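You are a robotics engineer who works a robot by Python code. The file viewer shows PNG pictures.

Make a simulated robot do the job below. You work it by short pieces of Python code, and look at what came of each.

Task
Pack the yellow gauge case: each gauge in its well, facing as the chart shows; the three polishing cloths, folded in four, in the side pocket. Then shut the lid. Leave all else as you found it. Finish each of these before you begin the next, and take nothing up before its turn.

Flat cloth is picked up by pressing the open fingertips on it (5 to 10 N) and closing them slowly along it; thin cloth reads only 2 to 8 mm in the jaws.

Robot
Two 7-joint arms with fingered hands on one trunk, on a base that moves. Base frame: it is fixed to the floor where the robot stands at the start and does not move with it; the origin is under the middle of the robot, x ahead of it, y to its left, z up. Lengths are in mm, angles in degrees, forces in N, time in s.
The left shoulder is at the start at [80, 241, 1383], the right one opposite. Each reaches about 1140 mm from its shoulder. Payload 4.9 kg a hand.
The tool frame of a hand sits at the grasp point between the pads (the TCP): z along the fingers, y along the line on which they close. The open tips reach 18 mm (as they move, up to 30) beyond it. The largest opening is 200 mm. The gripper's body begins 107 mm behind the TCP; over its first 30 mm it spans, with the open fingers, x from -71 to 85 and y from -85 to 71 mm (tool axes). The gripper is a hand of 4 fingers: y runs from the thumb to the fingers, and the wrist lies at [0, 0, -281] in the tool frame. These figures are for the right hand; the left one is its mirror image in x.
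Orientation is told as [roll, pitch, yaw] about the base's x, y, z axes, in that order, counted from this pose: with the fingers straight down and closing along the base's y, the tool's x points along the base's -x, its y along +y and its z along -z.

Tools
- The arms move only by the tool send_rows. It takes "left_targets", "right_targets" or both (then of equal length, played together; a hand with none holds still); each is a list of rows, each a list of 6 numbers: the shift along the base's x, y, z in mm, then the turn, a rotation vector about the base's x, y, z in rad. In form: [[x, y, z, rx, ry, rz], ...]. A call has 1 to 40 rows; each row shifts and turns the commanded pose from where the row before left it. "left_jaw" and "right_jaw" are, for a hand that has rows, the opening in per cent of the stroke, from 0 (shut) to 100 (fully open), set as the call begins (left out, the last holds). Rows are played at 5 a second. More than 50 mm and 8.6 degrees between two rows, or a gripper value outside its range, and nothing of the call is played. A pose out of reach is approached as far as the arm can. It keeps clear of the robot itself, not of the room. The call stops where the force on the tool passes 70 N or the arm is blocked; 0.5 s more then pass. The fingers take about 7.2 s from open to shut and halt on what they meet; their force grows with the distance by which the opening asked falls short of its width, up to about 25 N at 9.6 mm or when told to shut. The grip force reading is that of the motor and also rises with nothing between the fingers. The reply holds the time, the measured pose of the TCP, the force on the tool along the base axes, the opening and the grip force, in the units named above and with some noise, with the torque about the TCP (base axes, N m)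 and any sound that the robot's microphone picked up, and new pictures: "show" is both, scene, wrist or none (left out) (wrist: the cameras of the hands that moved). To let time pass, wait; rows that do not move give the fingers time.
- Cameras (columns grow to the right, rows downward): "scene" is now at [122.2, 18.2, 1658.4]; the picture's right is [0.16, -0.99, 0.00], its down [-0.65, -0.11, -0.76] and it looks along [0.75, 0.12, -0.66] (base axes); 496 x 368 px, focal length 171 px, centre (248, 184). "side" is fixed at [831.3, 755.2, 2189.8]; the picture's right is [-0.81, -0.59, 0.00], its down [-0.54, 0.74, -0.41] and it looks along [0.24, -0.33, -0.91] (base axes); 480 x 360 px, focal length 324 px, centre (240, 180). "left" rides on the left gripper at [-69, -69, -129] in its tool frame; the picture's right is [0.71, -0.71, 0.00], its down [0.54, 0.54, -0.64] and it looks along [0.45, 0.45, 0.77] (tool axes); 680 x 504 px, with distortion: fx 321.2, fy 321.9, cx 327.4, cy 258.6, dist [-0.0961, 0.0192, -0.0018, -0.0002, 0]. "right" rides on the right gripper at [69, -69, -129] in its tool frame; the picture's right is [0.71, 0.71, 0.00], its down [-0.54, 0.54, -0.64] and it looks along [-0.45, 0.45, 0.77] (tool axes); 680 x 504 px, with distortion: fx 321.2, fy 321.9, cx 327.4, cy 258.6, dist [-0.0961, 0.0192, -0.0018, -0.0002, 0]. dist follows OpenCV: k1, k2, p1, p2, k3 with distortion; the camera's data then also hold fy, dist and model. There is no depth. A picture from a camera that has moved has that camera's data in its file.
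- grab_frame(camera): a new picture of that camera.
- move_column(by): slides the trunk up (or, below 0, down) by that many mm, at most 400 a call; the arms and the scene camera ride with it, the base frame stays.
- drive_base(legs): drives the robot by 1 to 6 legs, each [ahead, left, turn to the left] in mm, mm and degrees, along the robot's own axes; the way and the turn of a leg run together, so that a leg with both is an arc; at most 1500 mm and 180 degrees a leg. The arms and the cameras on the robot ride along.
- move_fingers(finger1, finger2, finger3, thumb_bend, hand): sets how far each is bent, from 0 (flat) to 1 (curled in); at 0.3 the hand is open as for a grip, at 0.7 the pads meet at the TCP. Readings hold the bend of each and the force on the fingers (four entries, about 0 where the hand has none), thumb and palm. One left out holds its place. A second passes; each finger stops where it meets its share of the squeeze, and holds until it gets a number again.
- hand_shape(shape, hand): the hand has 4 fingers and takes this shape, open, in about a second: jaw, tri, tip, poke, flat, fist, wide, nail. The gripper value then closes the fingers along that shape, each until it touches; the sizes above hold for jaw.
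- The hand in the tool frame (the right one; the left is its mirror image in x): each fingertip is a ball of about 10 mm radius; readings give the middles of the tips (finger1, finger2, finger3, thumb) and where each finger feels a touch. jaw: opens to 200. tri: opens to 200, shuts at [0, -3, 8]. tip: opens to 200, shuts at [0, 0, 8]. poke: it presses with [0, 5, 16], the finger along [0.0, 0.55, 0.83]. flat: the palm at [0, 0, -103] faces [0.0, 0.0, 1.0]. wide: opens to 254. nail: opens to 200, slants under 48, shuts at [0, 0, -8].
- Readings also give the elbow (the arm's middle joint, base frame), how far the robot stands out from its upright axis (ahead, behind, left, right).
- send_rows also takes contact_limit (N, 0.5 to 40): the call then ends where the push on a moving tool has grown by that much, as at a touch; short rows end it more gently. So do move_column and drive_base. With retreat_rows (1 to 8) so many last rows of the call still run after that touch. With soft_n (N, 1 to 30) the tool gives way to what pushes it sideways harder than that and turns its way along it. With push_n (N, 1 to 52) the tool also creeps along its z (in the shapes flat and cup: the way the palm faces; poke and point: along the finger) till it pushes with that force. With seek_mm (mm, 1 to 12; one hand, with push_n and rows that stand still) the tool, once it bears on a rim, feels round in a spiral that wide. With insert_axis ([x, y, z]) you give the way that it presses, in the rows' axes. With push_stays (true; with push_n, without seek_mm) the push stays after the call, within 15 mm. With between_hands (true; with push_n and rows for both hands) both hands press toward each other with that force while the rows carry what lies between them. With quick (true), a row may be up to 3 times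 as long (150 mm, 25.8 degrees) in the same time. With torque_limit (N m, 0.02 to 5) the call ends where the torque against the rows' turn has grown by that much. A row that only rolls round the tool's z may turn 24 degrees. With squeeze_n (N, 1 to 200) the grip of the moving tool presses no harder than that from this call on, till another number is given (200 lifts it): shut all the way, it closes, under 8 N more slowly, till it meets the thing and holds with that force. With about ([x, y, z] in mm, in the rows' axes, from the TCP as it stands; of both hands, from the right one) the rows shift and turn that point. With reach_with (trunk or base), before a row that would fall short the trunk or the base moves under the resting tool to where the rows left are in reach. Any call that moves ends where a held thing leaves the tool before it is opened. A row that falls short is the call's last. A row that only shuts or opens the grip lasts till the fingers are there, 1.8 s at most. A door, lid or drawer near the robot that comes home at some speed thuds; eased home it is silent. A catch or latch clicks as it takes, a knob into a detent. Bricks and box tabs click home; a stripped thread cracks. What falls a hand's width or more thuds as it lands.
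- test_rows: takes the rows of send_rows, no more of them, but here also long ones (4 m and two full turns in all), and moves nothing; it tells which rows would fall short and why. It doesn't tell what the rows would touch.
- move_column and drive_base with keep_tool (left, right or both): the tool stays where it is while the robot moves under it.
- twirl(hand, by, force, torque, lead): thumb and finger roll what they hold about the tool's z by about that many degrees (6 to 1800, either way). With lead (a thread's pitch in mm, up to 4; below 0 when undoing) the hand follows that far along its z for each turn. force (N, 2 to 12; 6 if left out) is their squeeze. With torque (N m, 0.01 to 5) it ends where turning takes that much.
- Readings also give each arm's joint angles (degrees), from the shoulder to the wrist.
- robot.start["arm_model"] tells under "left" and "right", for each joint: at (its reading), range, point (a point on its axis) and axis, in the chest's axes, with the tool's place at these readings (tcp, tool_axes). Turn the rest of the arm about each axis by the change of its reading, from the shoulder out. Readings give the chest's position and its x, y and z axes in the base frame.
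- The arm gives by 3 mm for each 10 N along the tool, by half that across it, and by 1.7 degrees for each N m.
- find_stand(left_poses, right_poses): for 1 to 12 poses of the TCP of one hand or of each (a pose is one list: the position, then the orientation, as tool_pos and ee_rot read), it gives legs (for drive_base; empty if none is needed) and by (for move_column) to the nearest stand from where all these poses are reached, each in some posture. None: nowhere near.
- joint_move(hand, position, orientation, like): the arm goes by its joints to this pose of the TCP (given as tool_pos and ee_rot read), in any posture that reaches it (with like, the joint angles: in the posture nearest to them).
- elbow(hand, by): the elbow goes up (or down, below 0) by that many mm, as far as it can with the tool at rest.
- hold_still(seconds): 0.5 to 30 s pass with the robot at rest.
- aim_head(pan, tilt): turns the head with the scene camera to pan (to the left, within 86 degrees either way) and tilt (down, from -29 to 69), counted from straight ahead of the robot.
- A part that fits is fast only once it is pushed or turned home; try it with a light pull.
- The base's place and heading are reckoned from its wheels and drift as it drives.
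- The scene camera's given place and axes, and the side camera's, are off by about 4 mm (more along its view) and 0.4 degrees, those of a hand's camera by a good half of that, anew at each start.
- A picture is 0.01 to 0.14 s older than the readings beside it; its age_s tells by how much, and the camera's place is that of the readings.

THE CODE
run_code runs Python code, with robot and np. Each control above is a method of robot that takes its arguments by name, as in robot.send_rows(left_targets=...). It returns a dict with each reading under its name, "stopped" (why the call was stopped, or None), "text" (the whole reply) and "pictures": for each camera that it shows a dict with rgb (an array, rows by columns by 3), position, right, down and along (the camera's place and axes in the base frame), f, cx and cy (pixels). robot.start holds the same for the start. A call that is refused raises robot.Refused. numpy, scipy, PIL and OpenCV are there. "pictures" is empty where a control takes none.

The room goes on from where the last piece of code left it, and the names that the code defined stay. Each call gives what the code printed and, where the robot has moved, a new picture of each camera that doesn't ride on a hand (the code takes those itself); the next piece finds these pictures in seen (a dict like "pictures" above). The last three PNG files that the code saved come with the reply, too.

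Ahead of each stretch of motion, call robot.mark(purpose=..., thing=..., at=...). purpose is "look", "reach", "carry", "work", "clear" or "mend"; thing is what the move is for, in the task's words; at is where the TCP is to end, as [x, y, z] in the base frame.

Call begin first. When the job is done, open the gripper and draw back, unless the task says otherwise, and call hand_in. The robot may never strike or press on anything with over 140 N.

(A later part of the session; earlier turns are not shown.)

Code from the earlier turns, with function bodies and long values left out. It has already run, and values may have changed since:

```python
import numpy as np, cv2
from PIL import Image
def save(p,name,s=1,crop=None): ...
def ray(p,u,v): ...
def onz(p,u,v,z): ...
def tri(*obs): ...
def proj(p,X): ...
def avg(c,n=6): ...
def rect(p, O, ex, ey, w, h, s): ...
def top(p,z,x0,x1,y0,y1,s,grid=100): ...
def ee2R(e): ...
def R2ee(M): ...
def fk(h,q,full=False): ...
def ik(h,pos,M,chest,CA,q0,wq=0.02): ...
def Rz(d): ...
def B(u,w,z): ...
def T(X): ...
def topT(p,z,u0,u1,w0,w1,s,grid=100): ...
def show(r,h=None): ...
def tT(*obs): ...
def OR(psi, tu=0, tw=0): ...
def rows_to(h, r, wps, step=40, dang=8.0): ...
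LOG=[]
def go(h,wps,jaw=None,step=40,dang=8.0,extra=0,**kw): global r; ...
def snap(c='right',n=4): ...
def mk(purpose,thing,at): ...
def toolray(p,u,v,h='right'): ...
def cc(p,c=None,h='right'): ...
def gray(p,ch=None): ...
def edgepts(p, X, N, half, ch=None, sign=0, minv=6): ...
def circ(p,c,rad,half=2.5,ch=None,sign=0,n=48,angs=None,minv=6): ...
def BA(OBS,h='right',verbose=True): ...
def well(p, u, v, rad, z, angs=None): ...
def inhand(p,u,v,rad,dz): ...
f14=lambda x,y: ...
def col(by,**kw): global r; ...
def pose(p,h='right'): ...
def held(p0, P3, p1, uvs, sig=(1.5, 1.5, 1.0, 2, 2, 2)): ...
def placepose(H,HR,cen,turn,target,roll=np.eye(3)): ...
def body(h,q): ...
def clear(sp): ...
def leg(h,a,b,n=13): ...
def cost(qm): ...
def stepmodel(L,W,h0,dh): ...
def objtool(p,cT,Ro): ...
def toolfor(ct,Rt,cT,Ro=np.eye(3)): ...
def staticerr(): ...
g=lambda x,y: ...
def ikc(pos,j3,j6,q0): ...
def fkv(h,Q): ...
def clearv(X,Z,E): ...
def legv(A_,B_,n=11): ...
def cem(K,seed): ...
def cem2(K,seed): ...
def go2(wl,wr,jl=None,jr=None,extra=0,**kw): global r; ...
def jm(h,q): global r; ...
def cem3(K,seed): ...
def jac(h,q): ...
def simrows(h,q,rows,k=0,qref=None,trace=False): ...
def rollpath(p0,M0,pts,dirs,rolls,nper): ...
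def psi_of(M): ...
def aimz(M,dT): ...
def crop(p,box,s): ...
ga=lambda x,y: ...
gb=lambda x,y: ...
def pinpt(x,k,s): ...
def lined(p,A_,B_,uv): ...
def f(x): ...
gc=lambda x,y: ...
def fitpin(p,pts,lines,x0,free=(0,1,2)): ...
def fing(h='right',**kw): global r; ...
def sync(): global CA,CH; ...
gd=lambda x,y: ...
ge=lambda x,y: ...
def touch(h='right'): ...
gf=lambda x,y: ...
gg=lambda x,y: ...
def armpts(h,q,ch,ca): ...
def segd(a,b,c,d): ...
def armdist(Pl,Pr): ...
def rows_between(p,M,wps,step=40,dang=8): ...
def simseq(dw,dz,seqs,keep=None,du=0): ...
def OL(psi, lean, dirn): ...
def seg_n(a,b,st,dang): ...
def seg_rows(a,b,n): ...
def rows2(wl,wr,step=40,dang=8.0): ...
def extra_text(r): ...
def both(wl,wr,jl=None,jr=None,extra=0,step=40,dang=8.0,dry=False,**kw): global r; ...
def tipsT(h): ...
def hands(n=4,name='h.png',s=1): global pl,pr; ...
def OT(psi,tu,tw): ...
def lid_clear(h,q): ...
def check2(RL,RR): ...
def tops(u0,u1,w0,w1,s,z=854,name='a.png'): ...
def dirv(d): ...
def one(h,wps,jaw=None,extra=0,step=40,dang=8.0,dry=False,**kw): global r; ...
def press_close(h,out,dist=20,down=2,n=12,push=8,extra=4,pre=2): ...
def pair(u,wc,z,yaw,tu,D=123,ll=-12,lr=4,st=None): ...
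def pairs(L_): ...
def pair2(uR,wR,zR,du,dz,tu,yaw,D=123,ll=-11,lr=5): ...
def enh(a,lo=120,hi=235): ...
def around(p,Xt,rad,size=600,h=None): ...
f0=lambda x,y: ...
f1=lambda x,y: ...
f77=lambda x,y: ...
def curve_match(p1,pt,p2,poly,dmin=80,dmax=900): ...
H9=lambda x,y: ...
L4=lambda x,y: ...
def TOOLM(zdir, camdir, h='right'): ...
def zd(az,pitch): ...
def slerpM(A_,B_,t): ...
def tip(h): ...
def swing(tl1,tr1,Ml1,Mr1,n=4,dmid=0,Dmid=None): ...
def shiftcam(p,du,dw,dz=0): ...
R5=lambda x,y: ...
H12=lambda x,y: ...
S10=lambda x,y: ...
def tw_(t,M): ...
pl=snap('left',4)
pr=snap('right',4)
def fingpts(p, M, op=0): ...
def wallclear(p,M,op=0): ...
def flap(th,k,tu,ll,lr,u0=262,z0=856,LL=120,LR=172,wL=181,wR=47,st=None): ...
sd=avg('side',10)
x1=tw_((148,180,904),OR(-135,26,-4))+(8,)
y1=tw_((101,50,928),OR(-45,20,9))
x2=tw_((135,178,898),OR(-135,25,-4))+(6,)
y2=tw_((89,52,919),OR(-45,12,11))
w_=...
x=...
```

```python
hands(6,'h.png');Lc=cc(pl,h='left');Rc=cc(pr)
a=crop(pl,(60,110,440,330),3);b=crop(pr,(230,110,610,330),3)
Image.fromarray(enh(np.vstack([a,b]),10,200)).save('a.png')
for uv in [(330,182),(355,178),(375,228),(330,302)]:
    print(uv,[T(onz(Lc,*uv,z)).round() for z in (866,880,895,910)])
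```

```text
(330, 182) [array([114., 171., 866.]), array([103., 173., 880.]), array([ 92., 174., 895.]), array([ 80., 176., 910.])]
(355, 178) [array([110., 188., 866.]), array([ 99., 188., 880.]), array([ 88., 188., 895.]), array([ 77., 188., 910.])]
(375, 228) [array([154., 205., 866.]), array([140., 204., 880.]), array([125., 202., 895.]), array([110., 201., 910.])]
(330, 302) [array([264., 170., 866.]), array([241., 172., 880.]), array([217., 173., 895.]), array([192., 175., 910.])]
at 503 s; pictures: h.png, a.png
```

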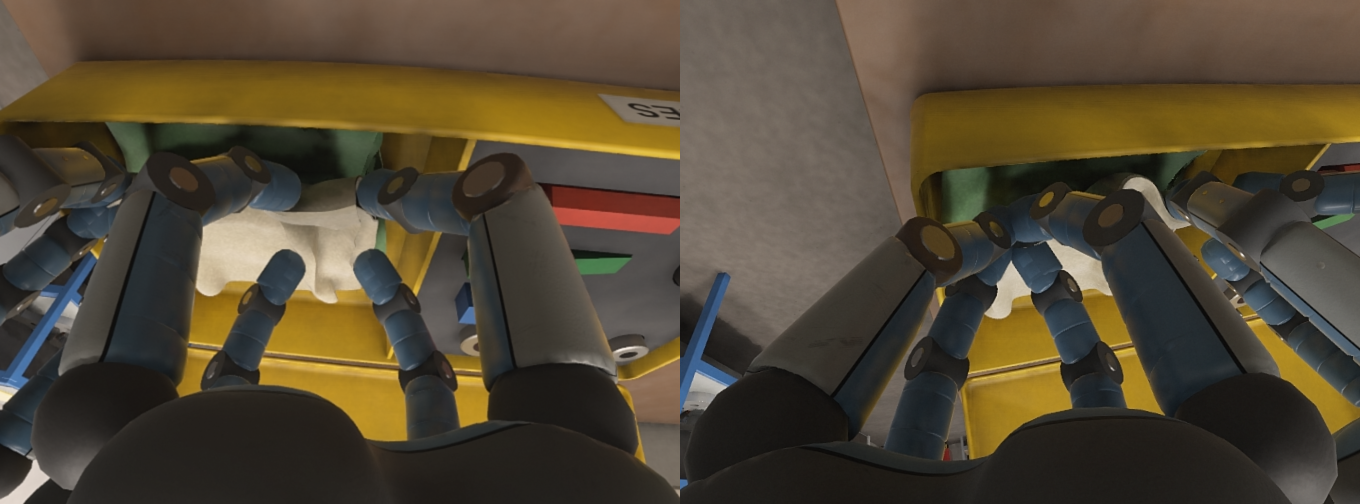

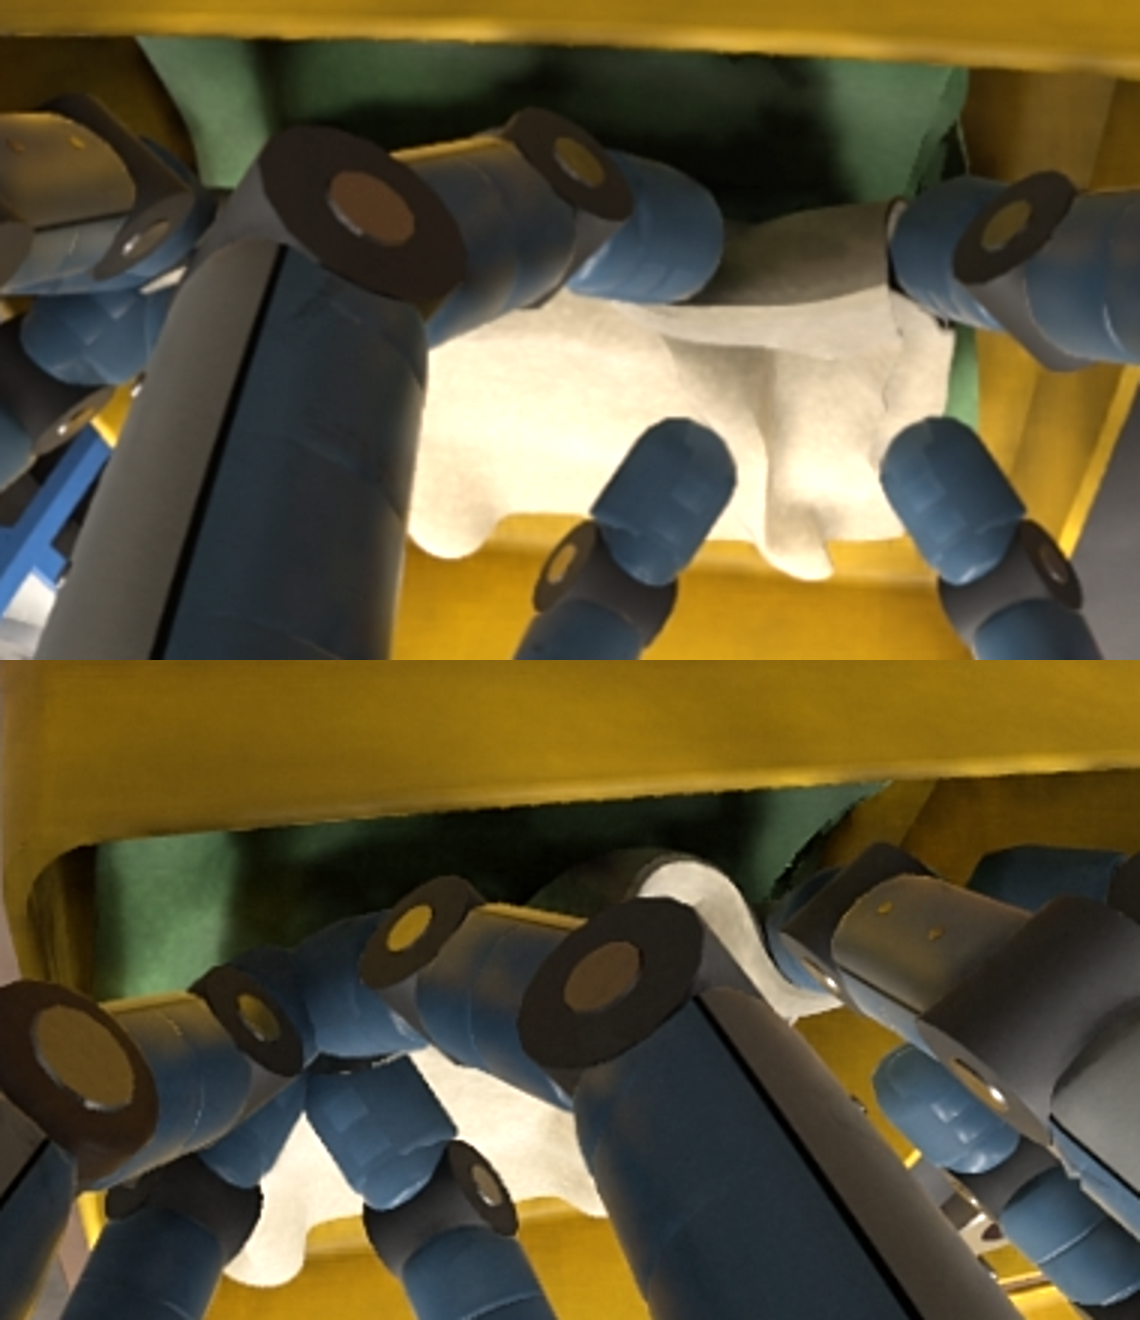

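```python
mk('clear','cream polishing cloth',B(105,60,1060))
wl=[(B(102,184,950),OR(-135,9,-6),3.2),(B(108,215,1010),OR(-135,3,-4),22),(B(115,250,1062),OR(-135,0,-2),25)]
wr=[(B(84,52,936),OR(-45,10,8)),(B(92,62,1000),OR(-45,3,4)),(B(105,78,1060),OR(-45,0,2))]
print(wallclear(*wr[0],op=22))
both(wl,wr,dry=True)
both(wl,wr,jr=26,extra=1)
hands(4,'h.png');Lc=cc(pl,h='left');Rc=cc(pr);tops(20,320,-20,280,2,z=872)
```

```text
{'front': 4, 'right': 7, 'part': 138, 'gauges': 162, 'back': 152, 'zmin': 911}
rows 14 min d 160 end L [-16.  87. -91.  77.  87. -86.  48.] R [  88.   96. -100.  117.   93.  -78.  -17.] J4 range 70.0 77.0 114.0 117.0
lid L [142, 143, 143, 144, 144, 145, 145, 145, 146, 148, 151, 152, 155, 157]
lid R [157, 157, 158, 158, 159, 159, 160, 161, 160, 161, 163, 164, 165, 167]
['every row is in reach']
t 506.3 stopped None
left T [ 114.5  250.8 1061.2] rot [1.4, -1.2, -149.4] F [0.5, 0.4, -0.2] open 57.6 grip 0.1 q [-15.8, 87.4, -91.5, 77.1, 87.4, -86.0, 48.2]
right T [ 103.6   76.3 1058.4] rot [1.6, 1.9, -59.7] F [1.5, -0.5, -1.6] open 52.2 grip 0.0 q [88.5, 95.9, -99.5, 117.3, 92.9, -77.8, -17.1]
   left ff [0.1, 0.0, 0.1, 0.0, 0.1, 0.0] tips [[-37.0, -0.6, 8.1], [-0.1, 38.0, 7.6], [38.4, -0.4, 7.8], [0.3, -38.1, 7.8]]
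   right ff [0.0, 0.1, 0.0, 0.0, 0.0, 0.0] tips [[36.0, 0.2, 7.8], [-0.8, 36.1, 7.8], [-36.1, -0.3, 7.9], [-0.1, -36.8, 7.9]]
at 506 s; pictures: scene, side, h.png, a.png
```

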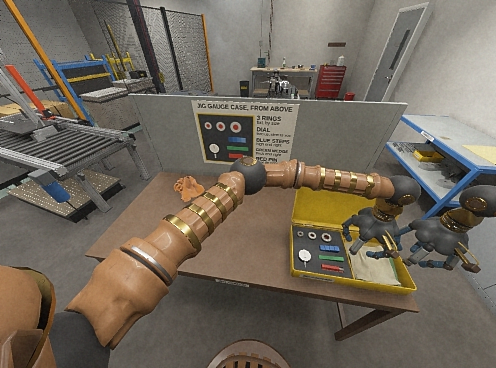

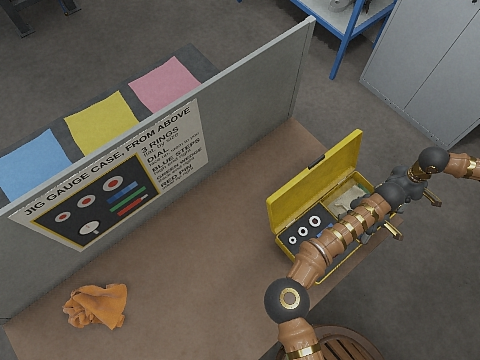

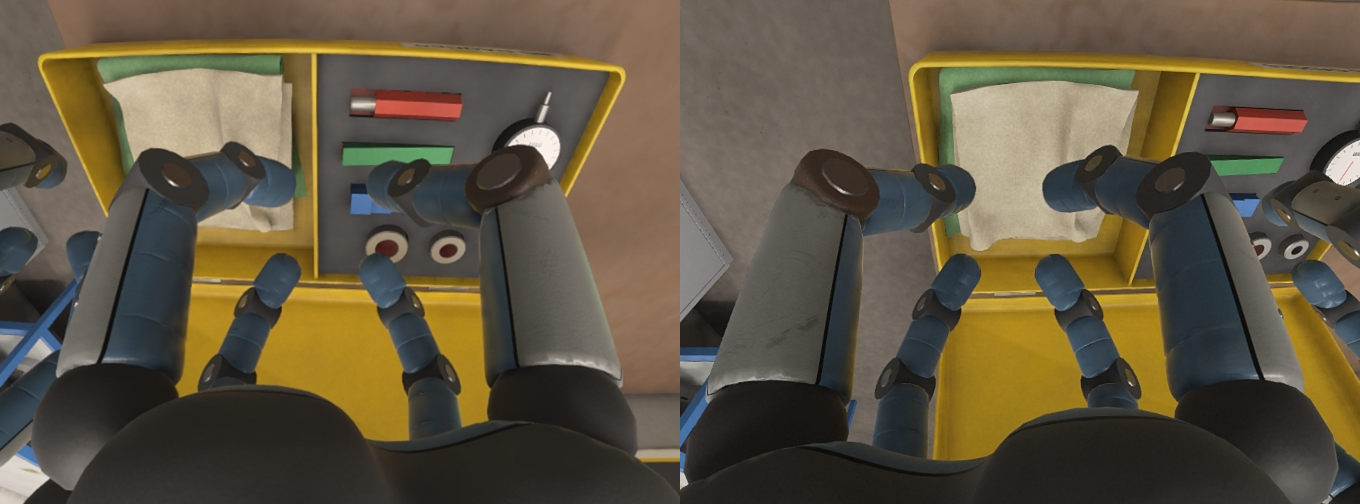

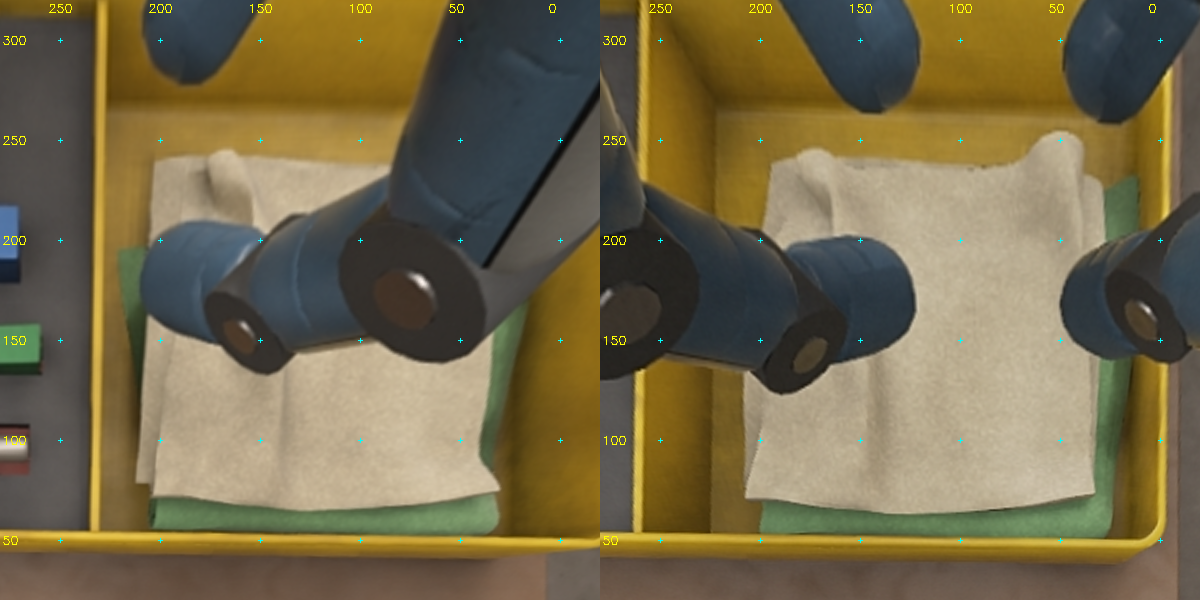

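```python
sd=avg('side',16);sc=avg('scene',16)
Image.fromarray(np.hstack([topT(shiftcam(sd,-7,-14),865,370,690,1010,1340,2.8,50),topT(shiftcam(sc,7,0),865,370,690,1010,1340,2.8,50)])).save('a.png')
cands=[(i,c,T(p['position']).round()) for i,(c,p) in enumerate(LOG) if 'dist' in p and (lambda q:(40<q[0]<640 and 20<q[1]<480))(proj(p,B(530,1170,860))) and np.linalg.norm(np.array(p['position'])-B(530,1170,860))<650]
print(cands)
```

```text
[(0, 'right', array([ 385.,  647., 1128.])), (1, 'right', array([ 382.,  639., 1004.])), (2, 'right', array([ 381.,  638., 1004.])), (12, 'right', array([ 425.,  933., 1089.])), (13, 'right', array([ 426.,  933., 1004.])), (16, 'right', array([ 582.,  938., 1060.])), (17, 'right', array([610., 941., 996.])), (18, 'right', array([610., 942., 996.])), (19, 'right', array([ 574.,  930., 1037.])), (31, 'right', array([ 262., 1140., 1104.])), (32, 'right', array([ 269., 1154., 1006.])), (68, 'left', array([ 246.,  965., 1129.])), (69, 'right', array([ -25.,  946., 1109.])), (70, 'left', array([ 253.,  968., 1008.])), (71, 'right', array([-16., 954., 993.])), (72, 'left', array([ 270.,  969., 1008.])), (73, 'right', array([-33., 954., 992.])), (74, 'left', array([ 273.,  965., 1078.])), (75, 'right', array([ -35.,  950., 1061.])), (76, 'left', array([ 273.,  945., 1183.])), (80, 'left', array([ 117.,  875., 1102.])), (82, 'left', array([ 117.,  875., 1102.])), (84, 'left', array([104., 771., 999.])), (86, 'left', array([ 106.,  748., 1000.])), (108, 'left', array([  68., 1240., 1135.])), (109, 'left', array([  22., 1203., 1004.])), (110, 'left', array([  51., 1203., 1001.])), (111, 'left', array([  73., 1200., 1130.])), (124, 'left', array([ 272.,  952., 1360.])), (151, 'left', array([ 293.,  898., 1134.])), (152, 'right', array([  19.,  913.,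 1123.])), (154, 'right', array([ 27., 929., 993.])), (156, 'right', array([ 13., 929., 991.])), (157, 'left', array([ 324.,  913., 1031.])), (158, 'right', array([  12.,  929., 1016.])), (159, 'right', array([  31.,  932., 1011.])), (160, 'left', array([ 324.,  913., 1031.])), (161, 'right', array([ 16., 940., 990.])), (162, 'left', array([ 320.,  910., 1087.])), (163, 'right', array([  15.,  934., 1067.])), (164, 'left', array([ 280.,  899., 1355.])), (168, 'left', array([ 267.,  792., 1012.])), (172, 'left', array([ 112.,  938., 1105.])), (174, 'left', array([ 104.,  829., 1001.])), (176, 'left', array([ 102.,  870., 1001.])), (178, 'left', array([ 103.,  845., 1000.])), (180, 'left', array([ 104.,  860., 1053.])), (182, 'left', array([ 104.,  860., 1053.])), (184, 'left', array([ 104.,  860., 1053.])), (186, 'left', array([ 103.,  882., 1028.])), (188, 'left', array([ 104.,  840., 1000.])), (190, 'left', array([ 104.,  840., 1000.])), (192, 'left', array([ 106.,  858., 1013.])), (194, 'left', array([ 106.,  858., 1013.])), (196, 'left', array([ 101.,  851., 1030.])), (198, 'left', array([ 107.,  853., 1198.])), (200, 'left', array([ 107.,  853., 1198.]))]
at 506 s; pictures: a.png
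```

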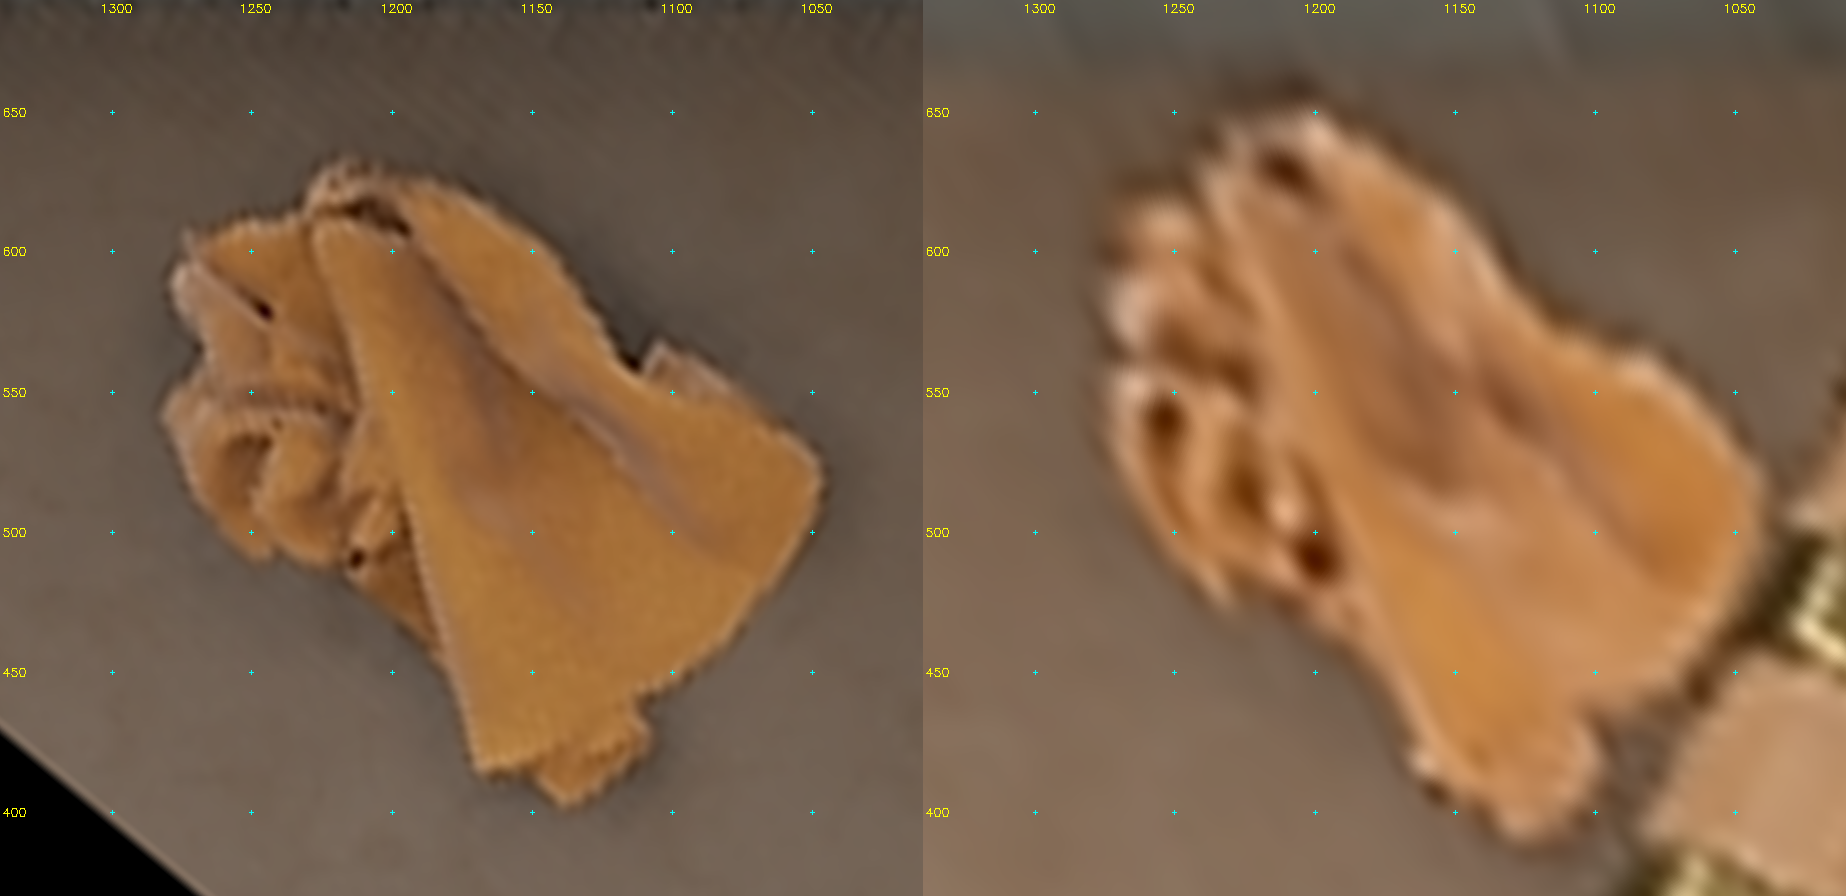

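```python
ims=[]
for i in [12,16,17,19,31,32,108,111,124,151,164,157]:
    c,p=LOG[i];x,_=around(p,(530,1170,870),170,480);x=x.copy();cv2.putText(x,str(i),(5,20),0,0.7,(255,255,0),2);ims.append(x)
Image.fromarray(np.vstack([np.hstack(ims[k:k+4]) for k in (0,4,8)])).save('a.png')
```

```text
at 506 s; pictures: a.png
```

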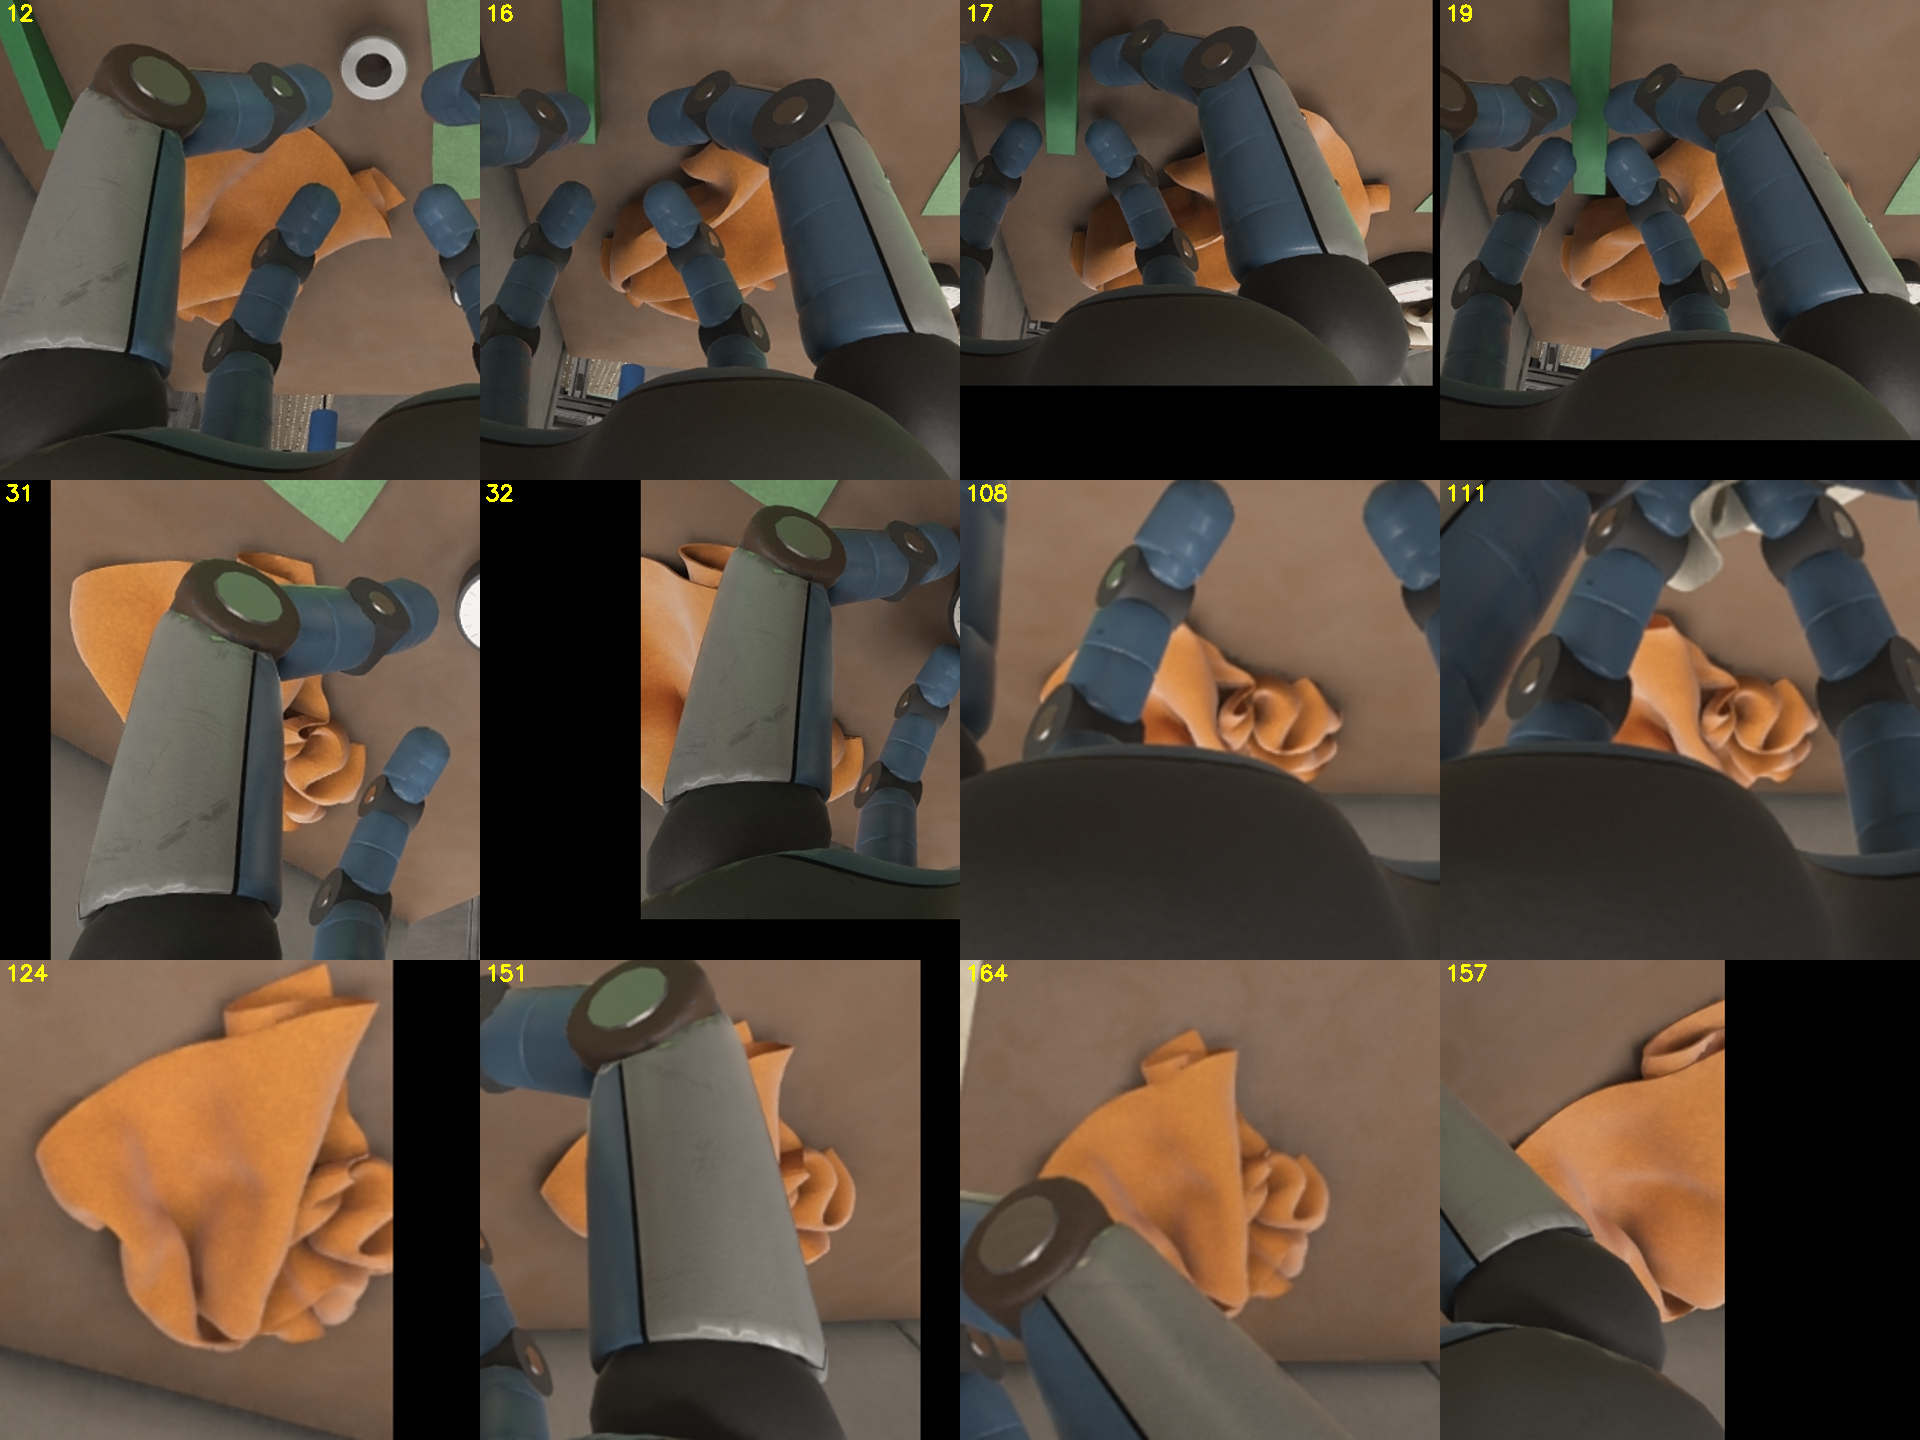

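```python
ims=[]
for i,X,rad in [(124,(450,1130,865),90),(157,(440,1130,865),70),(160,(440,1130,865),70),(162,(440,1130,865),70),(12,(440,1130,865),70),(32,(430,1130,865),60)]:
    c,p=LOG[i];x,_=around(p,X,rad,620);x=x.copy();cv2.putText(x,str(i),(5,20),0,0.7,(255,255,0),2);ims.append(x)
Image.fromarray(np.vstack([np.hstack(ims[k:k+3]) for k in (0,3)])).save('a.png')
ims=[]
for i,X,rad in [(168,(480,1150,865),130),(172,(480,1150,865),130),(109,(480,1180,865),130),(70,(460,1130,865),110),(74,(460,1130,865),110),(76,(480,1150,865),130)]:
    c,p=LOG[i];x,_=around(p,X,rad,620);x=x.copy();cv2.putText(x,str(i),(5,20),0,0.7,(255,255,0),2);ims.append(x)
Image.fromarray(np.vstack([np.hstack(ims[k:k+3]) for k in (0,3)])).save('b.png')
```

```text
at 506 s; pictures: a.png, b.png
```

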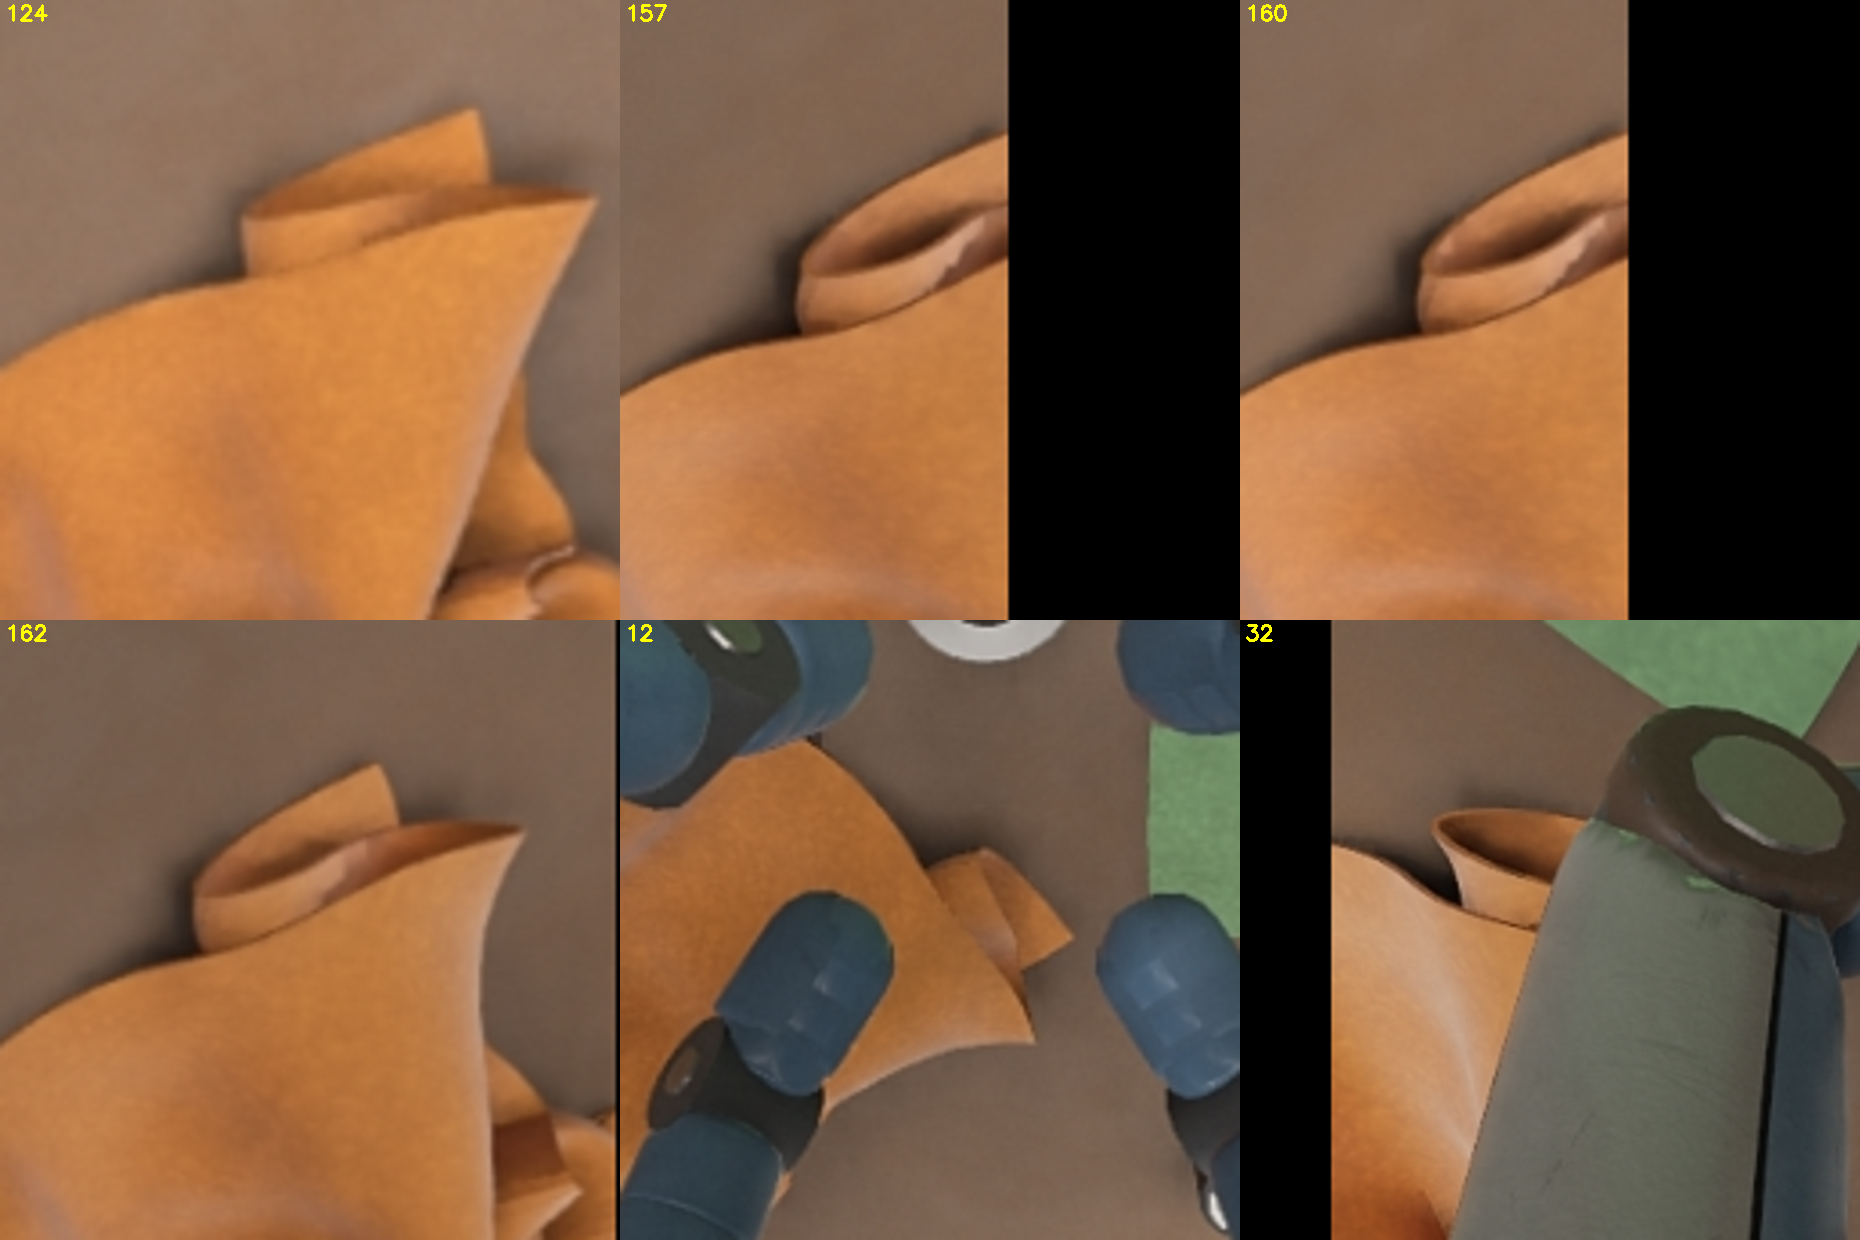

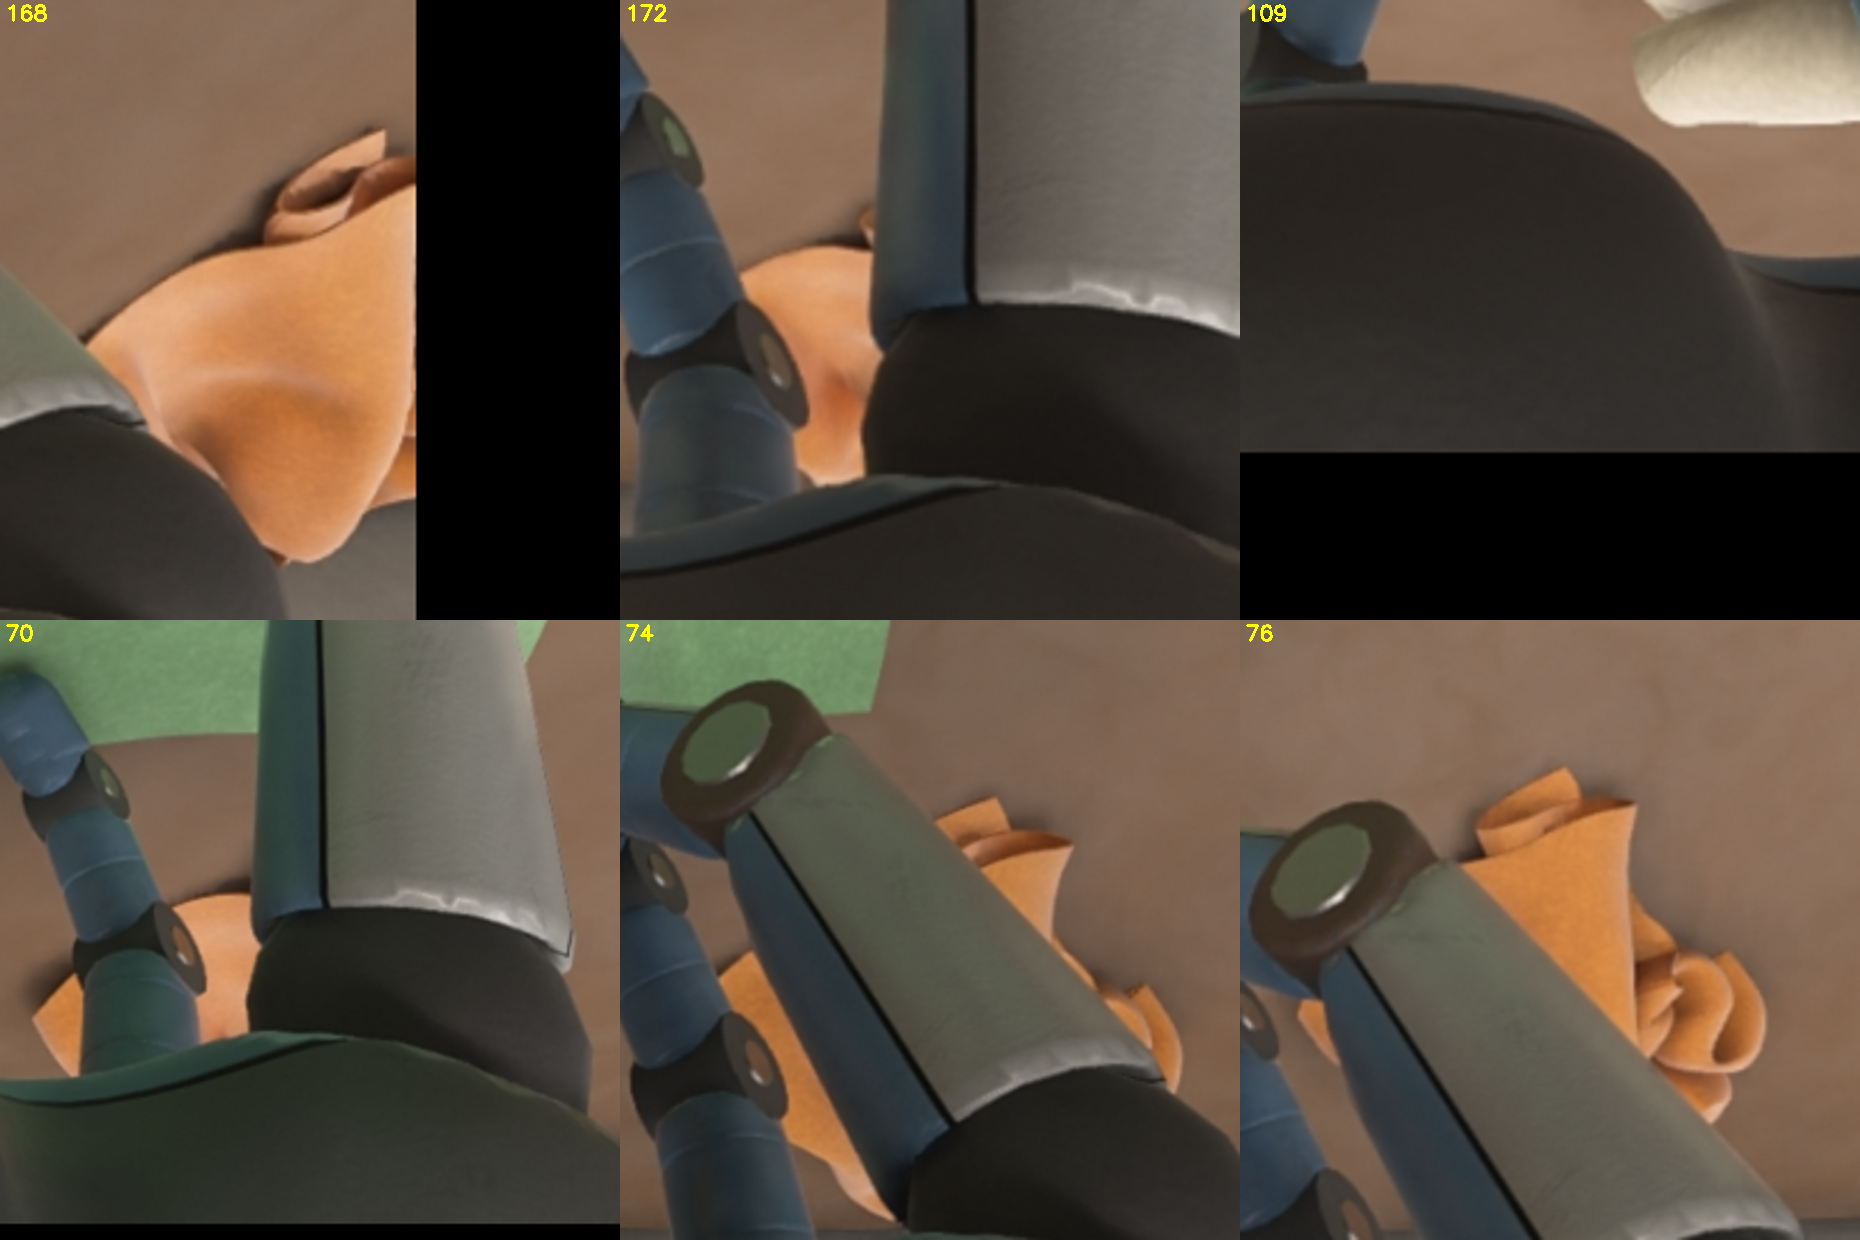

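```python
ims=[]
for i,X,rad in [(16,(560,1100,865),60),(17,(560,1100,865),60),(19,(560,1100,865),60),(124,(550,1090,865),70),(0,(550,1120,865),130),(1,(550,1120,865),130)]:
    c,p=LOG[i];x,bx=around(p,X,rad,620);x=x.copy();cv2.putText(x,str(i),(5,20),0,0.7,(255,255,0),2);ims.append(x);print(i,bx,T(p['position']).round())
Image.fromarray(np.vstack([np.hstack(ims[k:k+3]) for k in (0,3)])).save('a.png')
print([(i,c,T(p['position']).round()) for i,(c,p) in enumerate(LOG) if 11<i<24])
```

```text
16 (304, 149, 3.604651162790698) [ 582.  938. 1060.]
17 (335, 196, 2.980769230769231) [610. 941. 996.]
19 (290, 175, 3.4065934065934065) [ 574.  930. 1037.]
124 (503, 90, 7.045454545454546) [ 272.  952. 1360.]
0 (140, 293, 3.6904761904761907) [ 385.  647. 1128.]
1 (114, 371, 3.4444444444444446) [ 382.  639. 1004.]
[(12, 'right', array([ 425.,  933., 1089.])), (13, 'right', array([ 426.,  933., 1004.])), (14, 'right', array([ 230.,  279., 1085.])), (15, 'right', array([ 229.,  280., 1057.])), (16, 'right', array([ 582.,  938., 1060.])), (17, 'right', array([610., 941., 996.])), (18, 'right', array([610., 942., 996.])), (19, 'right', array([ 574.,  930., 1037.])), (20, 'right', array([ 131.,  396., 1095.])), (21, 'right', array([ 130.,  398., 1055.])), (22, 'right', array([ 128.,  398., 1048.])), (23, 'right', array([ 128.,  398., 1048.]))]
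at 506 s; pictures: a.png
```

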